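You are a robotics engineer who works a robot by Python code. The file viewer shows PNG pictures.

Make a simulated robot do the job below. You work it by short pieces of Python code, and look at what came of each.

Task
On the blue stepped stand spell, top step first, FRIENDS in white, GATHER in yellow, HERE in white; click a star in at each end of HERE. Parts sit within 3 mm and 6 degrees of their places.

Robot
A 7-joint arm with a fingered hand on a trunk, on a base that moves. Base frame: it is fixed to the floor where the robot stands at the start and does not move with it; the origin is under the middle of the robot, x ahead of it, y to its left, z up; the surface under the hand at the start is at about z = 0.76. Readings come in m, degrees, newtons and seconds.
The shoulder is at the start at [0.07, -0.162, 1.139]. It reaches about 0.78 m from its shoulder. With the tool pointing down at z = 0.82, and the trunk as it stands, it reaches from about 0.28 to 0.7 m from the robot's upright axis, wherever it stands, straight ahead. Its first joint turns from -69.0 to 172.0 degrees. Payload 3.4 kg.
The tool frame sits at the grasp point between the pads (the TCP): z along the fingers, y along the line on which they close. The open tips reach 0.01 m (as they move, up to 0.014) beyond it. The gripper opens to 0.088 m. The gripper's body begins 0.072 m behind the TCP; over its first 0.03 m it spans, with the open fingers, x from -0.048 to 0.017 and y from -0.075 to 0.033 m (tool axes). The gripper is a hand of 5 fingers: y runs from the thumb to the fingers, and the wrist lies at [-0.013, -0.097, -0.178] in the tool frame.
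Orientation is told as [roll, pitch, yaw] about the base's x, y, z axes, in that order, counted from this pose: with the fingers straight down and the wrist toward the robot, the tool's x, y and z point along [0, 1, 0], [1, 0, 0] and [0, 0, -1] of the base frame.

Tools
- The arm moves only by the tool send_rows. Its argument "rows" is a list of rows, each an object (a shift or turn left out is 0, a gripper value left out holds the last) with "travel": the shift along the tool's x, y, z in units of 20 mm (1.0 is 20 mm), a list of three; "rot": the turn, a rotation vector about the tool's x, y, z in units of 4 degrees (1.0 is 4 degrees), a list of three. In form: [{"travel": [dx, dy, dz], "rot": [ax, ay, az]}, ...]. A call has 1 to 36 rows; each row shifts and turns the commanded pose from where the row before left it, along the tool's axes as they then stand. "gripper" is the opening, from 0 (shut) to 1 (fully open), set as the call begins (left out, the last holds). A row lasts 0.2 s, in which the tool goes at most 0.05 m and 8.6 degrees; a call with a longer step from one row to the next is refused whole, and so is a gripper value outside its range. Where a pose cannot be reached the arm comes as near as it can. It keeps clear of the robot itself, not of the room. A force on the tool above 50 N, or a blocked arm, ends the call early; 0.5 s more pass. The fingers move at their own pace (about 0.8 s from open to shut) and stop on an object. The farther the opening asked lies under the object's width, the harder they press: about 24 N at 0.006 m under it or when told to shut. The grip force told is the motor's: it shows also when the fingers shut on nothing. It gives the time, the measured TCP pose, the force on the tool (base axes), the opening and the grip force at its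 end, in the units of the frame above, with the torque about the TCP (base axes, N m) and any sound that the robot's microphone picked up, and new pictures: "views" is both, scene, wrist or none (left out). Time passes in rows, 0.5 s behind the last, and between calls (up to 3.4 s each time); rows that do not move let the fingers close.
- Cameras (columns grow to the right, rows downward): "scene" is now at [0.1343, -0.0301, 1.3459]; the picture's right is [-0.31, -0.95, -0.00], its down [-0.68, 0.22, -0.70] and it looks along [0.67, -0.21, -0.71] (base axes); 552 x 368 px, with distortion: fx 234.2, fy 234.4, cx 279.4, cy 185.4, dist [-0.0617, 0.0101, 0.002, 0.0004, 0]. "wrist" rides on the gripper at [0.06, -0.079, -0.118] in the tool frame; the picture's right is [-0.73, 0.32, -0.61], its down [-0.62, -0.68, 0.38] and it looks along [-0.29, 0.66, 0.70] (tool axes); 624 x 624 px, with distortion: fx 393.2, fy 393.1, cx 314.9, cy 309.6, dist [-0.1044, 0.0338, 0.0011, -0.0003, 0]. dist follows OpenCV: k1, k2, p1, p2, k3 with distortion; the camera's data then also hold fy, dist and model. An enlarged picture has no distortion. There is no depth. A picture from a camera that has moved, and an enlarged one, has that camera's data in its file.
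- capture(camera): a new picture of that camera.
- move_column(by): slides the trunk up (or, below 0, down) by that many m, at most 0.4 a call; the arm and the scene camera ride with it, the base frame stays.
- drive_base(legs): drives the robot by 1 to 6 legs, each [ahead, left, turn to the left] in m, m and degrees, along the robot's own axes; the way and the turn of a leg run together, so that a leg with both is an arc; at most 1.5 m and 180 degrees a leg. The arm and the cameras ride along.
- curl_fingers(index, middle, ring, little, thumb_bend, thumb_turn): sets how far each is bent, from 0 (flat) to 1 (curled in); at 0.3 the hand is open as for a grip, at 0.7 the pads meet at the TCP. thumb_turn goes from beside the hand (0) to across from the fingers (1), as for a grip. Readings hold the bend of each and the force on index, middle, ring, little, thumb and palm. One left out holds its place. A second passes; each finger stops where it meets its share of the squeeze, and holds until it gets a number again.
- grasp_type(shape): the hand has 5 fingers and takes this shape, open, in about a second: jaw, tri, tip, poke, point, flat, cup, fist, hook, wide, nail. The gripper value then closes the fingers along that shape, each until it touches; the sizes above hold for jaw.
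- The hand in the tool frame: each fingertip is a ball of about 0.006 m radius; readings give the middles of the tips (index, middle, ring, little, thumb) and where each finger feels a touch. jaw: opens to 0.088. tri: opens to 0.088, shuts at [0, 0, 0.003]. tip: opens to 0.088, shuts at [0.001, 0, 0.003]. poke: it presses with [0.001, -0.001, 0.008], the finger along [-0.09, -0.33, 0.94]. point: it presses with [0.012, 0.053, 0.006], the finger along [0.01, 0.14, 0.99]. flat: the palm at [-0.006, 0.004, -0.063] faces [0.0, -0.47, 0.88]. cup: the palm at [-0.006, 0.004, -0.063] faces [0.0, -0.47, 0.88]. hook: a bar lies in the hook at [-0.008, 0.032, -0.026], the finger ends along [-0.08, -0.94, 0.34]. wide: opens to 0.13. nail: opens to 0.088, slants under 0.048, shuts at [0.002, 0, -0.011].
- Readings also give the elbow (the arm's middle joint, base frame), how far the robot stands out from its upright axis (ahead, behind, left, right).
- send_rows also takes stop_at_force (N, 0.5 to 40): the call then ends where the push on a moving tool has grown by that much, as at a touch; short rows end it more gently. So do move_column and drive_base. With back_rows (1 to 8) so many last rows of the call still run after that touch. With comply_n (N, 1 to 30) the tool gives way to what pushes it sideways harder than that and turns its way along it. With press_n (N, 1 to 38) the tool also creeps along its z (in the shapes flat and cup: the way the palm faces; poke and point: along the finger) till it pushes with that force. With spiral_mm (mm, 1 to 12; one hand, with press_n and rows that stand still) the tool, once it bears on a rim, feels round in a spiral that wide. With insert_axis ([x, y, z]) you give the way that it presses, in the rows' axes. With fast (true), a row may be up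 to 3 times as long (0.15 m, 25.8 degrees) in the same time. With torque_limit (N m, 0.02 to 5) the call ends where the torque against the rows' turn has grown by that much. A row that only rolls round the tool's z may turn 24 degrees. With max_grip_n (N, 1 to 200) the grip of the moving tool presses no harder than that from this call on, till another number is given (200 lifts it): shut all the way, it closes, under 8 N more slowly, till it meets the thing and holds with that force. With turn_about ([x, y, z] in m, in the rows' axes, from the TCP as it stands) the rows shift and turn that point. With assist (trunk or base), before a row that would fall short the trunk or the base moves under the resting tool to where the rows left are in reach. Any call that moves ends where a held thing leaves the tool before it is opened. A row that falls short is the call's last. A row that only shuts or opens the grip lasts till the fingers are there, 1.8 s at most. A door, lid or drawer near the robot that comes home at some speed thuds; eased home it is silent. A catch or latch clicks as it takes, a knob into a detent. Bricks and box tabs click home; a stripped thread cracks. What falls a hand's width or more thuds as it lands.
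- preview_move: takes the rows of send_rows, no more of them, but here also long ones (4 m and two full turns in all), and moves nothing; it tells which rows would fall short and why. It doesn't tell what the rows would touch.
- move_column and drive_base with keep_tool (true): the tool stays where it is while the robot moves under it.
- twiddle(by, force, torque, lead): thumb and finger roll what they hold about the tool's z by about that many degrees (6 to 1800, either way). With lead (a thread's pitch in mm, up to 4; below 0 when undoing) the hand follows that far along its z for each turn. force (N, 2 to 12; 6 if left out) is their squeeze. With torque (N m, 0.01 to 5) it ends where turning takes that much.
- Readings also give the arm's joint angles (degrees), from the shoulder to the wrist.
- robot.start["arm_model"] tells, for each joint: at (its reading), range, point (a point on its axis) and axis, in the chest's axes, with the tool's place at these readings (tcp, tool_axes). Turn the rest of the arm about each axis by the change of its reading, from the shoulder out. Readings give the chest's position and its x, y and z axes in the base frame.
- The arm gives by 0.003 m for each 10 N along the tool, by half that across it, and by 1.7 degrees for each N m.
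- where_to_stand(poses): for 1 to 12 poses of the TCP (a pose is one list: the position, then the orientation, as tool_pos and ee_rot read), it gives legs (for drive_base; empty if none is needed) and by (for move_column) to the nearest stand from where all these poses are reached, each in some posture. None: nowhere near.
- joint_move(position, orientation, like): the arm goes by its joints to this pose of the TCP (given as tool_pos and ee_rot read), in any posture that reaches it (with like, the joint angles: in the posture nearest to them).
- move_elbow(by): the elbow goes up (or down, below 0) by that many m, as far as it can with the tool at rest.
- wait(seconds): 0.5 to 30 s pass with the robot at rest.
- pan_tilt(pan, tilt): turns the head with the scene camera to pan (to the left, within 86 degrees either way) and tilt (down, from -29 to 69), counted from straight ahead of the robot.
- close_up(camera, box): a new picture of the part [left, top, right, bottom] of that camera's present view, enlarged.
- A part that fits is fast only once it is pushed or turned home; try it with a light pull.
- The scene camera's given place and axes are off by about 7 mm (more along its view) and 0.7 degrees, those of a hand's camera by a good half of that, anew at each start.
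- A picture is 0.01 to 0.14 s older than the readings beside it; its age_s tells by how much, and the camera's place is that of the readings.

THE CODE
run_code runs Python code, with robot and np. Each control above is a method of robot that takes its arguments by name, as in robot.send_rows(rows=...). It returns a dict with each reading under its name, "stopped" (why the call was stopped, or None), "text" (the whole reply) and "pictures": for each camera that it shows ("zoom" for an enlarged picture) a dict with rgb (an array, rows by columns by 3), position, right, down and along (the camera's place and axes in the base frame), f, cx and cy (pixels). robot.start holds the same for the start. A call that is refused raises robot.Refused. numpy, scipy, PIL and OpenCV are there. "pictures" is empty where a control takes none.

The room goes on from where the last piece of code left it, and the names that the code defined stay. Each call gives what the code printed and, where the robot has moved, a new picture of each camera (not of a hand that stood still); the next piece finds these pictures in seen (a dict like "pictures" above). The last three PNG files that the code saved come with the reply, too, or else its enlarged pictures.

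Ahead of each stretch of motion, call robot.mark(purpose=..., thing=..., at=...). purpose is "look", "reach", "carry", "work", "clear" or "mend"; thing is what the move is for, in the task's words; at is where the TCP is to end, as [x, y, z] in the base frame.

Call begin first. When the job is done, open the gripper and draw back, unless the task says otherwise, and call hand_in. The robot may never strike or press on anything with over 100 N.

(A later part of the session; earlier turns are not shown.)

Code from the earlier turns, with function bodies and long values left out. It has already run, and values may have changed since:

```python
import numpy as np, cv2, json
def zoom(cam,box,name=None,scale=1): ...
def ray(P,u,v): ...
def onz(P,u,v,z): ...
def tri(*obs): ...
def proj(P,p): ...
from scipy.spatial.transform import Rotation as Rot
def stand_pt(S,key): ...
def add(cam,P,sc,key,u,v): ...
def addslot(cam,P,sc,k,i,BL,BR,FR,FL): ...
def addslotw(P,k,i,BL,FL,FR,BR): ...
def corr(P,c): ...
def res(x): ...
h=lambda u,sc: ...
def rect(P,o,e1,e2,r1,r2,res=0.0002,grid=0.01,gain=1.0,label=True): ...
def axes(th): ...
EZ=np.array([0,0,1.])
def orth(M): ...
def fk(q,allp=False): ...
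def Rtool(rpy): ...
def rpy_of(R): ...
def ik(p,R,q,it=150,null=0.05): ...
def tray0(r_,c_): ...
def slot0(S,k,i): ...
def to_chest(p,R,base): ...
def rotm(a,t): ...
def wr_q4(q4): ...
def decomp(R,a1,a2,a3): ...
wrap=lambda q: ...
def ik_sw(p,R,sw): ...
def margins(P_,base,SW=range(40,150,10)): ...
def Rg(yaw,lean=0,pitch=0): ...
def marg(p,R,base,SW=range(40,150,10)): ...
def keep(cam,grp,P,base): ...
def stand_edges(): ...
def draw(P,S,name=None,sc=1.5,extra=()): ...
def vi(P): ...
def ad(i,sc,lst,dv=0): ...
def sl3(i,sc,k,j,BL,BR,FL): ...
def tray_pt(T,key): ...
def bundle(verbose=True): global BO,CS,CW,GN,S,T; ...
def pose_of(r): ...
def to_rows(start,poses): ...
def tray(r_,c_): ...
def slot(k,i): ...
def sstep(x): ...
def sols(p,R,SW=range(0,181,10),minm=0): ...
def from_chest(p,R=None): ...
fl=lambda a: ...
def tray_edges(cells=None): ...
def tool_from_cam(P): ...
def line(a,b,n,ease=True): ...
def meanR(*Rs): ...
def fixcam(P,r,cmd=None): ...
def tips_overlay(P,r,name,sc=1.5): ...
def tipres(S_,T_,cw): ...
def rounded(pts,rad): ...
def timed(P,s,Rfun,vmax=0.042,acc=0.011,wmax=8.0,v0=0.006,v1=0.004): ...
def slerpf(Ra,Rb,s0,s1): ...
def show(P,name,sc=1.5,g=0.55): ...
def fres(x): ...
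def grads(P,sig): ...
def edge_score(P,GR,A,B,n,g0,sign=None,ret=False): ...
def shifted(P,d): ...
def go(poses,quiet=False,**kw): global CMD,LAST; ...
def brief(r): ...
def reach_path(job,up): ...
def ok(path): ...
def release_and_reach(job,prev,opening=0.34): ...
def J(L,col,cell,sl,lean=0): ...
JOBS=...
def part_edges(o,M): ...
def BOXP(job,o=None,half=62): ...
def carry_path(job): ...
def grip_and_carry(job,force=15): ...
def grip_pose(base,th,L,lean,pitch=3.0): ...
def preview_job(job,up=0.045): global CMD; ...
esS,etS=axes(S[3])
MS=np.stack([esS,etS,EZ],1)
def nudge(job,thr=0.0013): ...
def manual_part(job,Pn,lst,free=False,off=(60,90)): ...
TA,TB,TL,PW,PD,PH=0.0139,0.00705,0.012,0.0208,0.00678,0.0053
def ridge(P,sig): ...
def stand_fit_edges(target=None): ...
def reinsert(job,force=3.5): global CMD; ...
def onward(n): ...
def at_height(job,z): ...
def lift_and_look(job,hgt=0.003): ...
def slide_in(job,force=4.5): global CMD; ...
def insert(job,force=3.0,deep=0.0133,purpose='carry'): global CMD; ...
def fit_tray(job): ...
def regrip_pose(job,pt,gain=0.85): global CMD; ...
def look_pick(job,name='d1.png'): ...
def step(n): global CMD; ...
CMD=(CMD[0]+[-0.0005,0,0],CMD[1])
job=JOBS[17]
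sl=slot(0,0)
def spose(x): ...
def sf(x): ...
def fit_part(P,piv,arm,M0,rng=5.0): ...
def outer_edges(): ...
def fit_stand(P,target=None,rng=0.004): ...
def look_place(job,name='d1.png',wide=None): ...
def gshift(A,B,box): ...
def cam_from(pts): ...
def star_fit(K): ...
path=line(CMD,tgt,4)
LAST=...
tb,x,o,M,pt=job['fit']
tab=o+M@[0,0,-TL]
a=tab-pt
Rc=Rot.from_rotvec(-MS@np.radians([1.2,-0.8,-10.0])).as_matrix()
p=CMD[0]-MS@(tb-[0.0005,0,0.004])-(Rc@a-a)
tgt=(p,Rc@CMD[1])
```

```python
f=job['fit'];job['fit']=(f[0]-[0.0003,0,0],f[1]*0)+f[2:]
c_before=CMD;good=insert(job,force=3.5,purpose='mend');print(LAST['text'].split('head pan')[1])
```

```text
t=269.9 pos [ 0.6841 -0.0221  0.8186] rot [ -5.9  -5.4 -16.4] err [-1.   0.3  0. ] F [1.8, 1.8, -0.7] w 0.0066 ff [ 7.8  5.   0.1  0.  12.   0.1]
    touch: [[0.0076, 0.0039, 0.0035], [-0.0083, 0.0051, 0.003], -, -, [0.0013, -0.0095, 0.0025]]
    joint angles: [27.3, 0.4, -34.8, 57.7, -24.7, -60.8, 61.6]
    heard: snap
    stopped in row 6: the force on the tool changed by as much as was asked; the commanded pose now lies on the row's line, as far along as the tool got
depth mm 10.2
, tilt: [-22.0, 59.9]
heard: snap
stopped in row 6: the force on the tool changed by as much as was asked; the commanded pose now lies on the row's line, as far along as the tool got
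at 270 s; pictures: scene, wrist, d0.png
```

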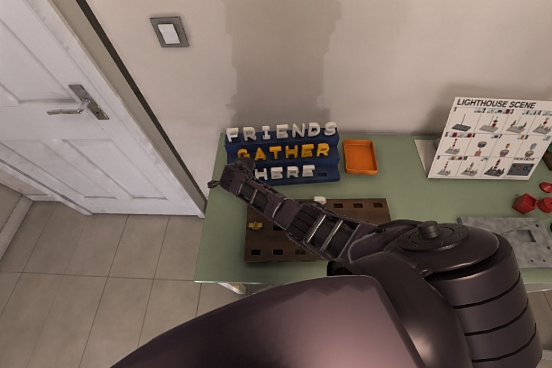

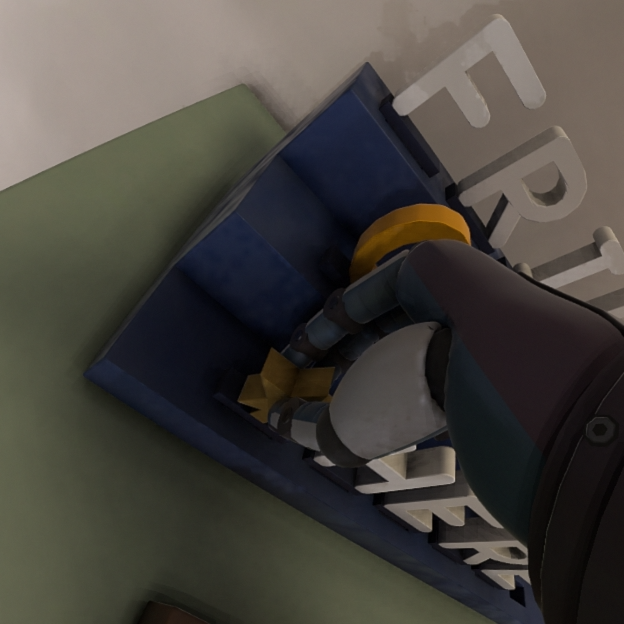

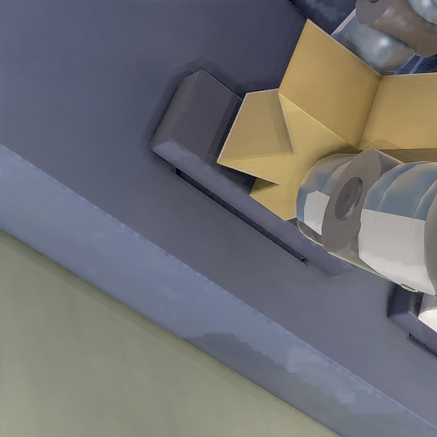

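```python
CMD=(CMD[0]+EZ*0.0012,CMD[1]);c0=CMD;z0=pose_of(LAST)[0][2]
robot.mark(purpose='work',thing='star (light pull to check)',at=fl(c0[0]+EZ*0.002))
r=go([(c0[0]+EZ*0.0005*k,c0[1]) for k in range(1,7)],stop_at_force=2.5)
show(zoom('wrist',[160,340,320,500]),'d1.png',0.7)
```

```text
t=271.3 pos [ 0.6841 -0.0219  0.8191] rot [ -6.   -5.4 -16.3] err [-1.2  0.   0. ] F [1.0, 0.6, -2.3] w 0.0050 ff [ 8.   4.6  0.1  0.  12.   0. ]
    touch: [[0.0081, 0.0042, 0.0036], [-0.0077, 0.0051, 0.0031], -, -, [0.0, -0.0097, 0.0031]]
    joint angles: [27.3, 0.4, -34.8, 57.9, -24.7, -61.0, 61.5]
    stopped in row 4: the force on the tool changed by as much as was asked; the commanded pose now lies on the row's line, as far along as the tool got
at 271 s; pictures: scene, wrist, d1.png
```

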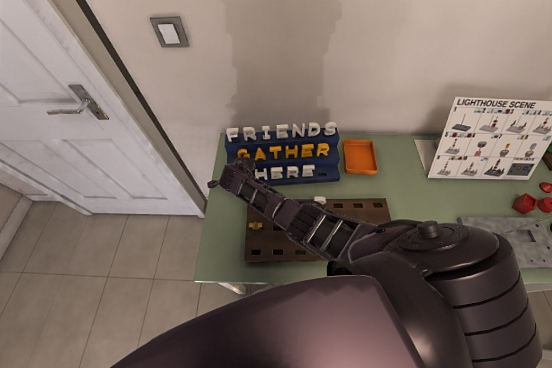

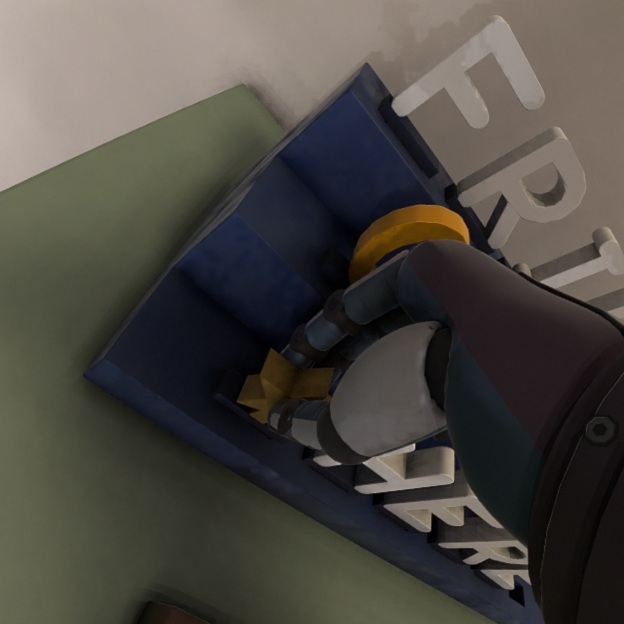

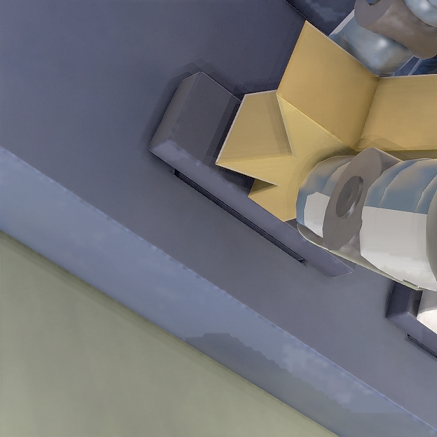

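```python
JOBS[17]['open']=0.26;JOBS[18]['lean']=8
if preview_job(JOBS[18],0.07): onward(17)
```

```text
star 13 17 every row is in reach
13 rows: every row is in reach
t=275.9 pos [ 0.4956 -0.0091  0.8116] rot [  7.9  -3.2 -17.2] err [-1.9 -0.1 -0.8] F [0.2, -0.3, 0.2] w 0.0239 ff [0.  0.1 0.  0.  0.1 0. ]
    joint angles: [-7.3, 10.5, -36.0, 101.7, -29.1, -64.1, 68.7]
true-CMD (s,t,z) [ 0.6 -0.  -0.6] score 1.7 6
at 276 s; pictures: scene, wrist, d1.png
```

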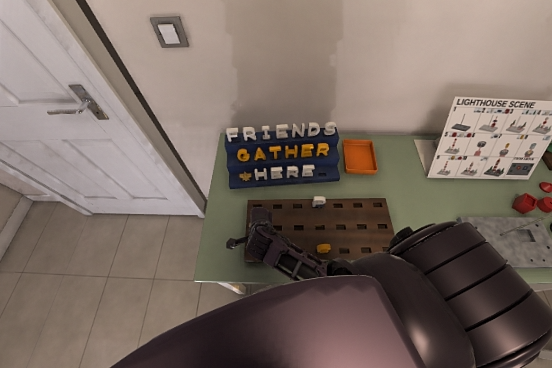

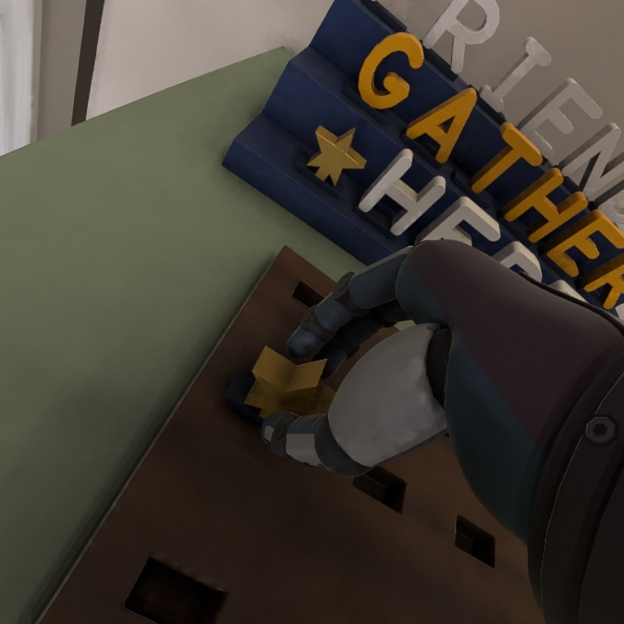

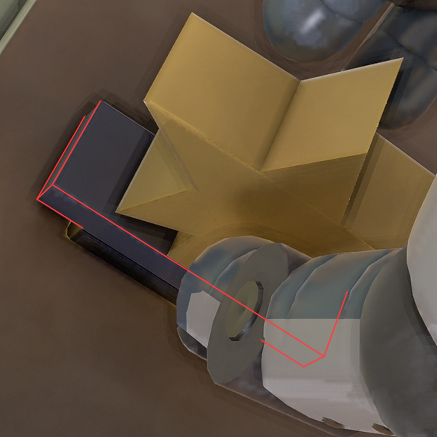

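```python
BIAS=np.array([0.0005,0.001]); HOV=0.020
r=grip_and_carry(JOBS[18],force=12)
```

```text
17 rows: every row is in reach
t=276.9 pos [ 0.4955 -0.0094  0.8116] rot [  7.9  -3.2 -17.2] err [-2.  -0.4 -0.8] F [0.6, 0.2, 0.1] w 0.0104 ff [4.1 4.1 0.  0.1 8.3 0.1]
    mean force: [0.49, -0.06, 0.27]
    touch: [[0.0072, 0.0063, 0.0026], [-0.007, 0.0063, 0.0031], -, -, [-0.0001, -0.0077, 0.0015]]
    joint angles: [-7.3, 10.6, -36.0, 101.8, -29.0, -64.1, 68.6]
t=280.9 pos [ 0.6191 -0.2943  0.8354] rot [  7.9  -3.  -13. ] err [-1.6 -0.3 -1.3] F [-1.1, 0.3, -0.2] w 0.0093 ff [ 5.3  5.4  0.1  0.1 10.7  0.1]
    touch: [[0.0081, 0.0061, 0.0035], [-0.0076, 0.0059, 0.0029], -, -, [0.0002, -0.0087, 0.002]]
    joint angles: [2.8, 35.3, -7.7, 82.0, 26.8, -41.8, 25.6]
stand fit q 0.25 n 29; true-CMD [-0.2 -0.4 -0.2] true-read [ 1.4 -0.1  1.1] | in hand [-1.  -0.7  0.2  1.7 -0.5  0.1] [7.93 7.86 7.8 ] | TAB-SLOT mm [-0.69 -0.62  8.01]
at 281 s; pictures: scene, wrist, d1.png
```

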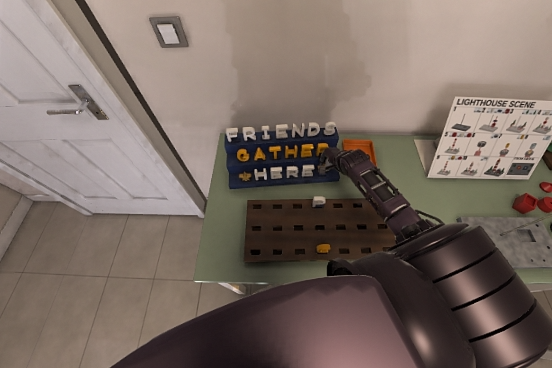

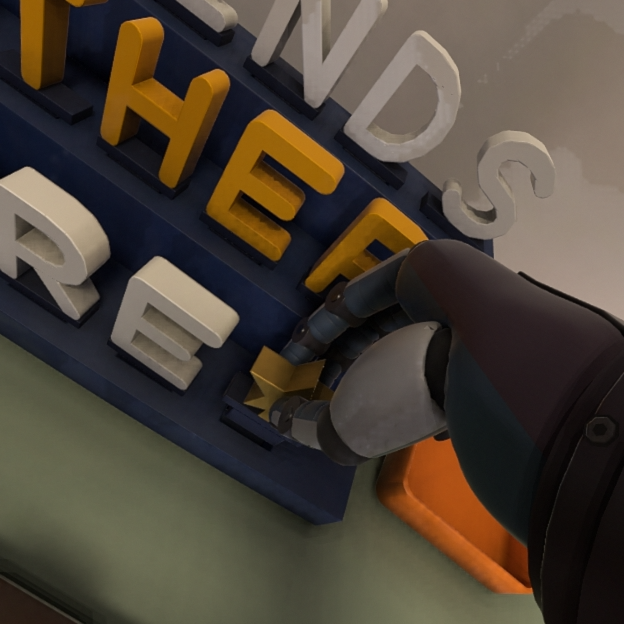

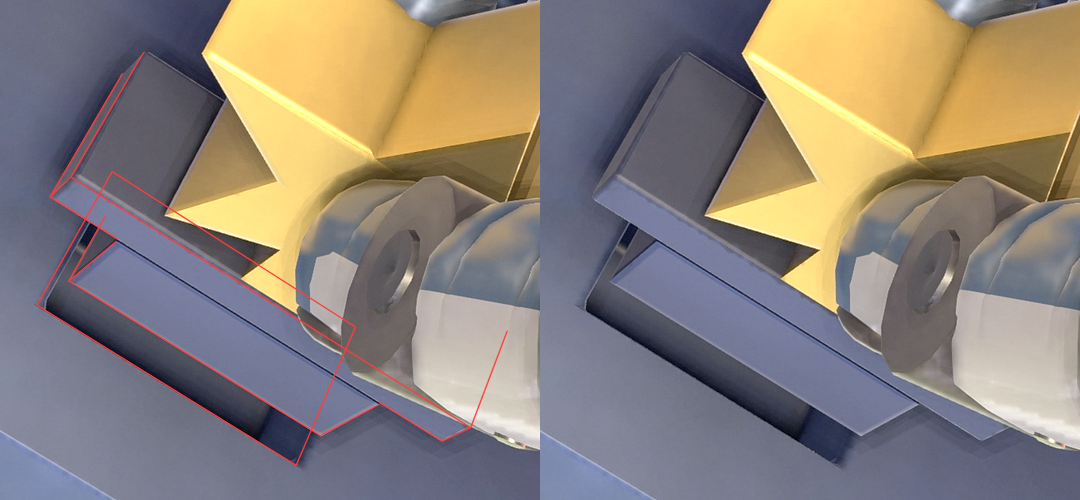

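```python
r=insert(JOBS[18],force=3.5)
print(LAST['text'][:900] if isinstance(LAST,dict) and 'text' in LAST else '')
```

```text
t=282.8 pos [ 0.6207 -0.2952  0.8173] rot [  8.   -2.4 -13.1] err [-0.7 -0.3  0. ] F [-0.9, 0.6, -1.5] w 0.0085 ff [ 5.6  5.3  0.   0.1 11.7  0. ]
    touch: [[0.008, 0.0058, 0.004], [-0.007, 0.0051, 0.0037], -, -, [0.0005, -0.0078, 0.0029]]
    joint angles: [4.3, 34.3, -9.1, 77.0, 27.7, -38.7, 23.7]
    heard: snap
    stopped in row 6: the force on the tool changed by as much as was asked; the commanded pose now lies on the row's line, as far along as the tool got
depth mm 11.2
clock: 282.8
tool_pos: [0.6207, -0.2952, 0.8173]
ee_rot: [8.0, -2.4, -13.1]
contact_force: [-0.9, 0.6, -1.5]
wrist_torque: [-0.05, -0.03, -0.03]
width: 0.0085
gripper_force: 12.3
shape: tri
bend: [0.67, 0.68, 1.0, 1.0, 0.65, 1.0]
finger forces: [5.6, 5.3, 0.0, 0.1, 11.7, 0.0]
fingertips: [[0.0083, 0.0096, 0.0028], [-0.0073, 0.0091, 0.0026], [-0.0219, -0.0045, -0.0561], [-0.0309, -0.005, -0.0584], [-0.0002, -0.012, 0.0015]]
touch: [[0.008, 0.0058, 0.004], [-0.007, 0.0051, 0.0037], -, -, [0.0005, -0.0078, 0.0029]]
joint angles: [4.3, 34.3, -9.1, 77.0, 27.7, -38.7, 23.7]
elbow: [0.2586, -0.3075, 1.0624]
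joints allow a turn about the tool's z of: [120.0, -20.0]
trunk travel left (down, up): [-0.805, 0.135]
robot x, y, heading: [0.117, 0.0163, 4.2]
stands out: [0.518, 0.261, 0.261, 0.409]
chest position: [0.1182, 0.0134, 1.3189]
chest axes: [[0.9976, 0.0693, -0.0001], [-0.0693, 0.9976, 0.0021
at 283 s; pictures: scene, wrist, d0.png
```

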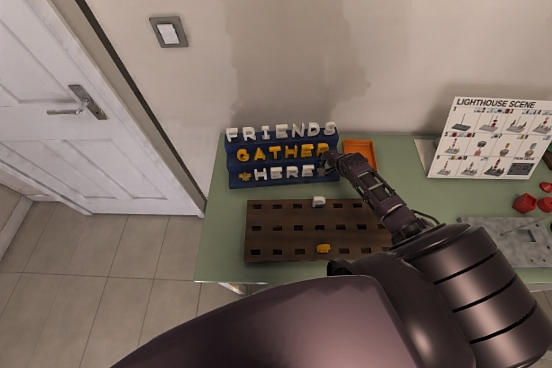

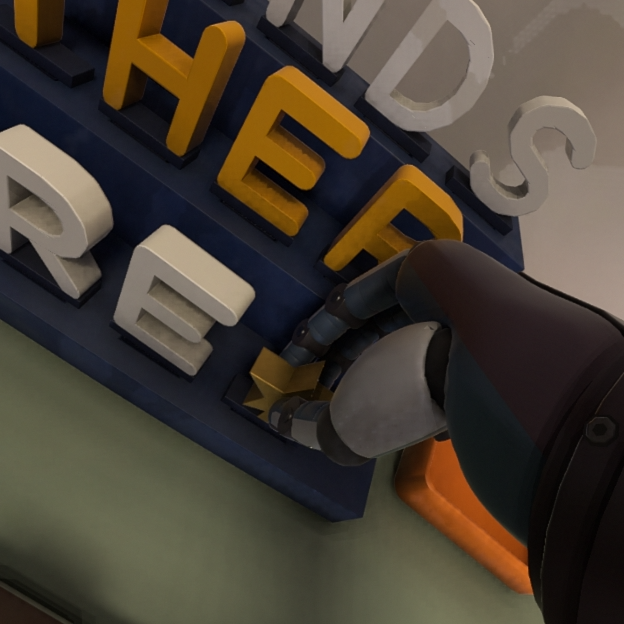

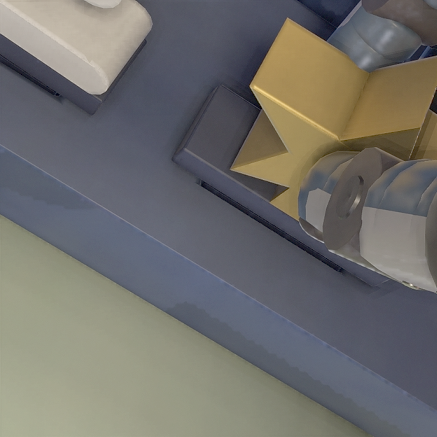

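```python
c0=CMD
print(CMD[0])
robot.mark(purpose='work',thing='star at the right end of HERE',at=[float(v) for v in c0[0]+EZ*0.003])
r=go([(c0[0]+EZ*0.0007*k,c0[1]) for k in range(1,7)],stop_at_force=3.0)
print(CMD[0])
```

```text
[ 0.6213 -0.2951  0.8163]
t=284.2 pos [ 0.6205 -0.2948  0.8177] rot [  8.   -2.4 -13.1] err [-0.8  0.3  0. ] F [-0.1, -0.7, -3.2] w 0.0084 ff [5.9 4.7 0.  0.  9.9 0. ]
    touch: [[0.0079, 0.0063, 0.0026], [-0.0078, 0.0047, 0.0032], -, -, [0.0004, -0.0079, 0.0023]]
    joint angles: [4.0, 34.2, -8.9, 77.4, 27.5, -38.9, 23.9]
    stopped in row 4: the force on the tool changed by as much as was asked; the commanded pose now lies on the row's line, as far along as the tool got
[ 0.6213 -0.2951  0.8177]
at 284 s; pictures: scene, wrist
```

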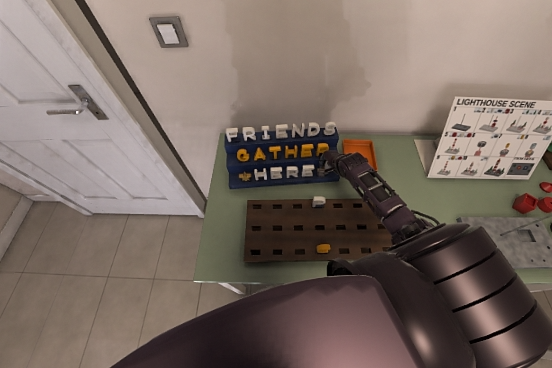

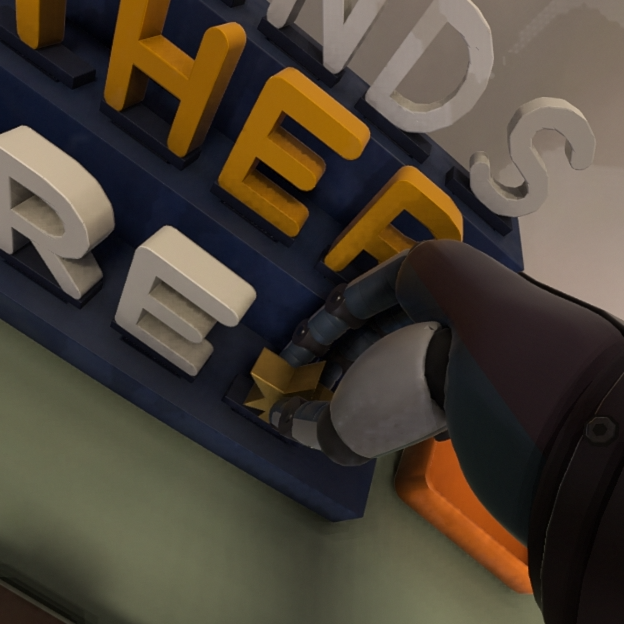

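```python
p0,R0=CMD
pe=np.array([0.49,-0.37,0.98])
# straight up, then a smooth bend back toward the robot
up=[(p0+EZ*h,R0) for h in (0.008,0.022,0.042,0.064)]
a=p0+EZ*0.064; b=p0+EZ*0.125-0.01*etS*np.sign(etS[0]); 
back=[]
for u in np.linspace(0,1,8)[1:]:
    back.append(((1-u)**2*a+2*u*(1-u)*b+u*u*pe,R0))
for q in up+back: print(np.round(q[0],3))
print(ok(up+back))
```

```text
[ 0.621 -0.295  0.826]
[ 0.621 -0.295  0.84 ]
[ 0.621 -0.295  0.86 ]
[ 0.621 -0.295  0.882]
[ 0.616 -0.296  0.899]
[ 0.607 -0.3    0.915]
[ 0.592 -0.308  0.93 ]
[ 0.574 -0.318  0.944]
[ 0.55  -0.332  0.957]
[ 0.522 -0.35   0.969]
[ 0.49 -0.37  0.98]
11 rows: every row is in reach
True
at 284 s; pictures: scene, wrist
```

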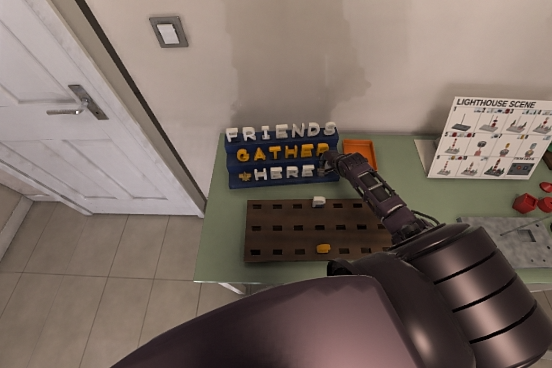

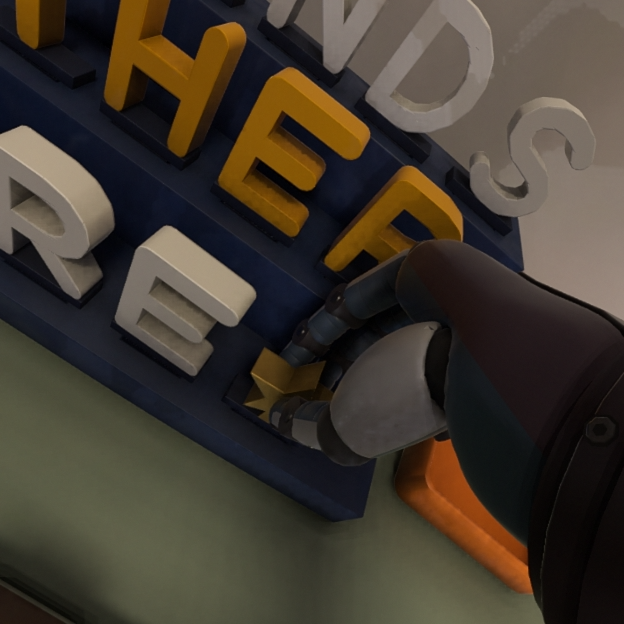

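```python
robot.mark(purpose='clear',thing='star at the right end of HERE',at=[float(v) for v in pe])
go([CMD],gripper=0.26)
r=go(up+back[:3])
if not r['stopped']:
    tail=back[3:6]+[(back[5][0]+(pe-back[5][0])*0.7,R0),(pe,R0)]
    r=go(tail,gripper=1.0)
zoom('scene',[218,112,350,200],'x.png',2)
```

```text
t=285.7 pos [ 0.6162 -0.2947  0.8183] rot [  7.9  -2.7 -13.2] err [-5.1  0.4  0.6] F [-6.9, 1.7, 0.4] w 0.0230 ff [0.1 7.9 0.  0.1 0.1 0. ]
    mean force: [-3.29, 1.13, -0.47]
    touch: [-, [-0.0075, 0.0392, -0.0132], -, -, -]
    joint angles: [3.5, 34.3, -8.7, 77.7, 27.4, -38.8, 24.1]
t=287.7 pos [ 0.5913 -0.3086  0.9308] rot [  7.9  -2.7 -13.1] err [-1.1 -0.9  1.2] F [0.7, -0.2, 0.2] w 0.0230 ff [0.  0.1 0.1 0.  0.1 0.1]
    joint angles: [-5.6, 44.8, 1.0, 104.0, 32.2, -56.6, 31.9]
t=289.6 pos [ 0.4886 -0.3689  0.9807] rot [  8.   -2.7 -13.1] err [-1.4  1.1  0.7] F [-0.1, 0.6, 0.3] w 0.0804 ff [0.  0.  0.  0.1 0.  0.1]
    joint angles: [-39.6, 50.0, 31.5, 118.7, 47.5, -52.5, 26.7]
at 290 s; pictures: scene, wrist, x.png
```

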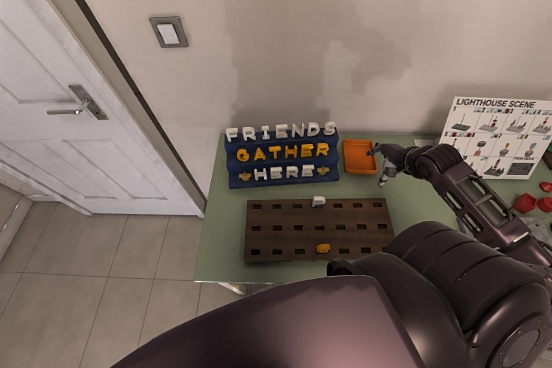

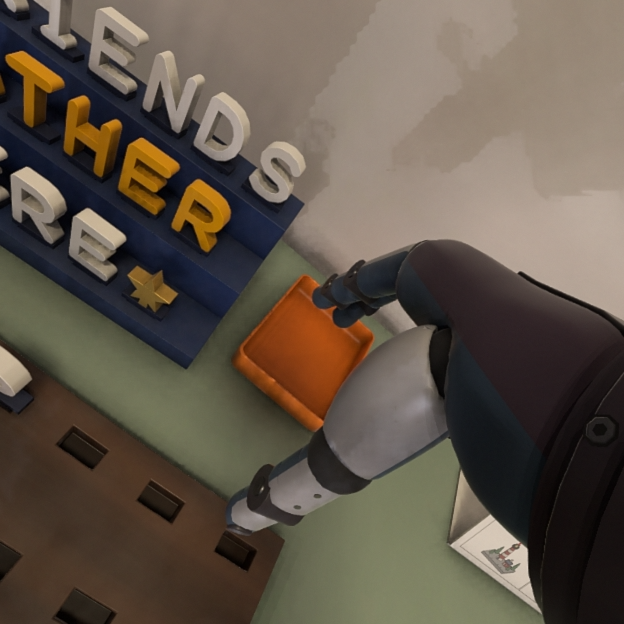

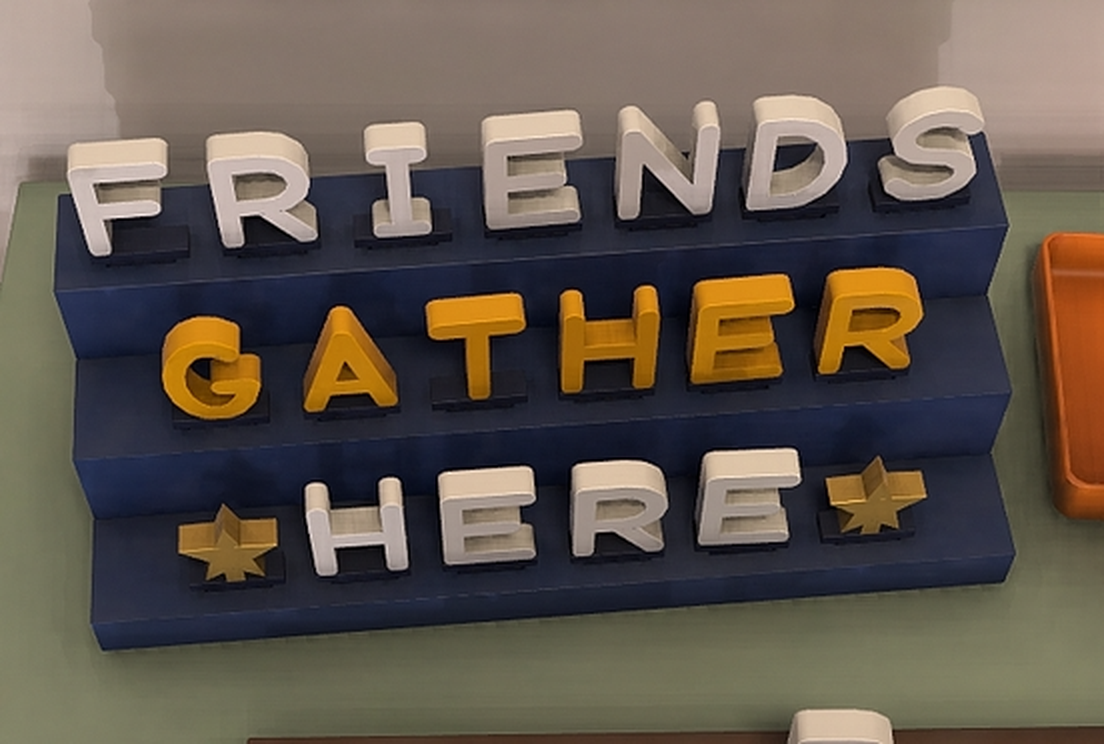

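```python
zoom('wrist',[40,110,310,380],'x1.png',1)
zoom('scene',[220,118,290,192],'x2.png',2)
zoom('scene',[278,115,348,189],'x3.png',2)
```

```text
at 293 s; pictures: x1.png, x2.png, x3.png
```

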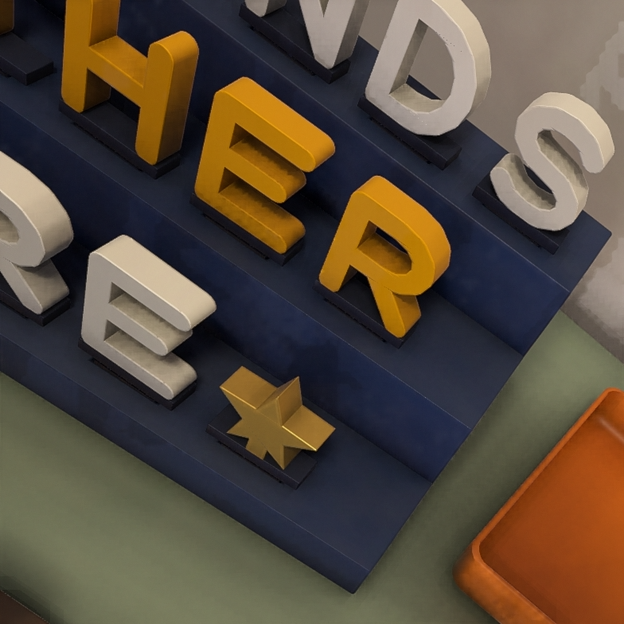

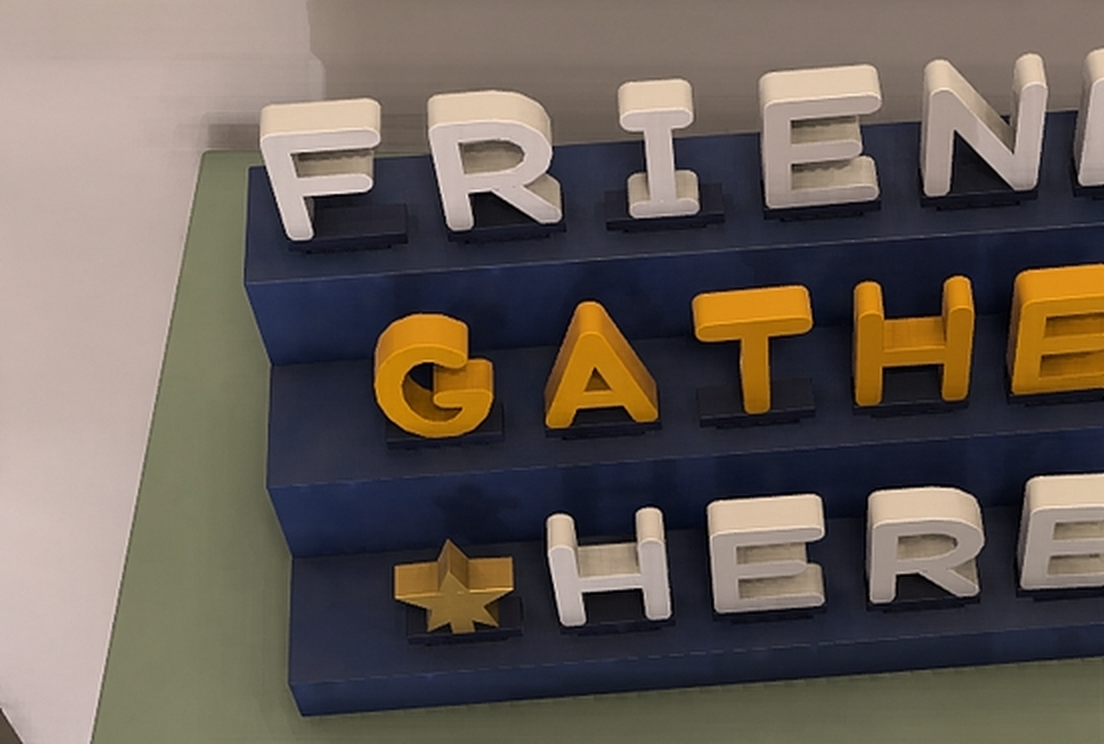

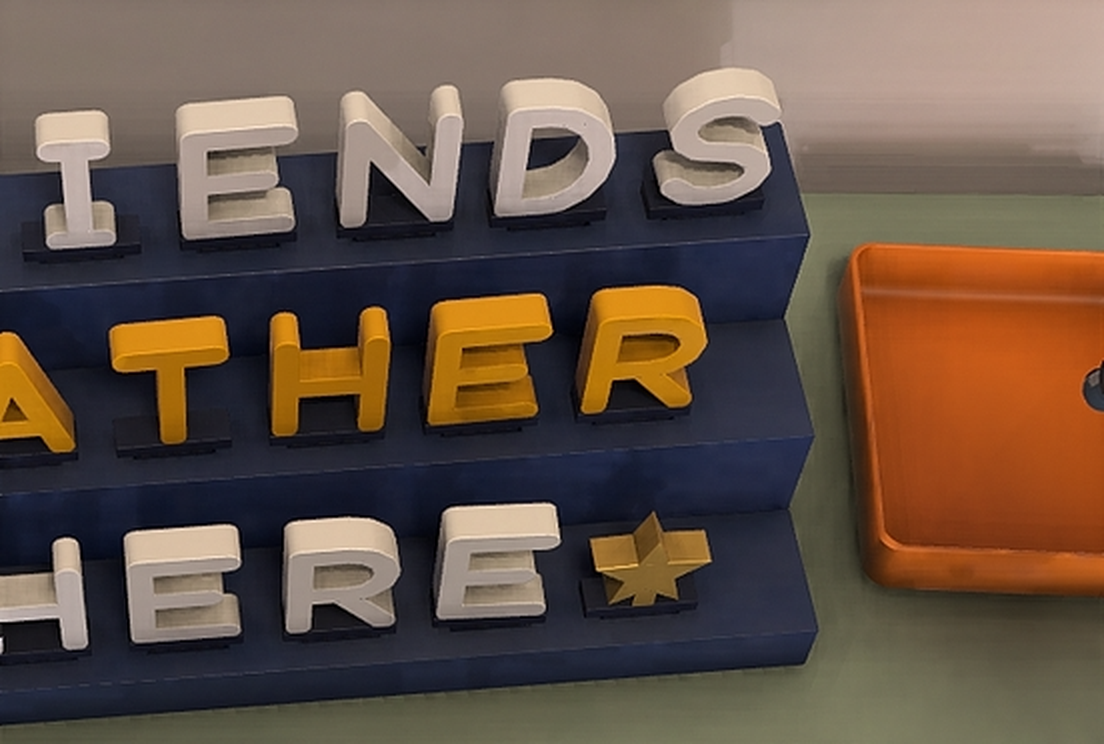

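Request:
hand_in()

```text
Handed in.
```

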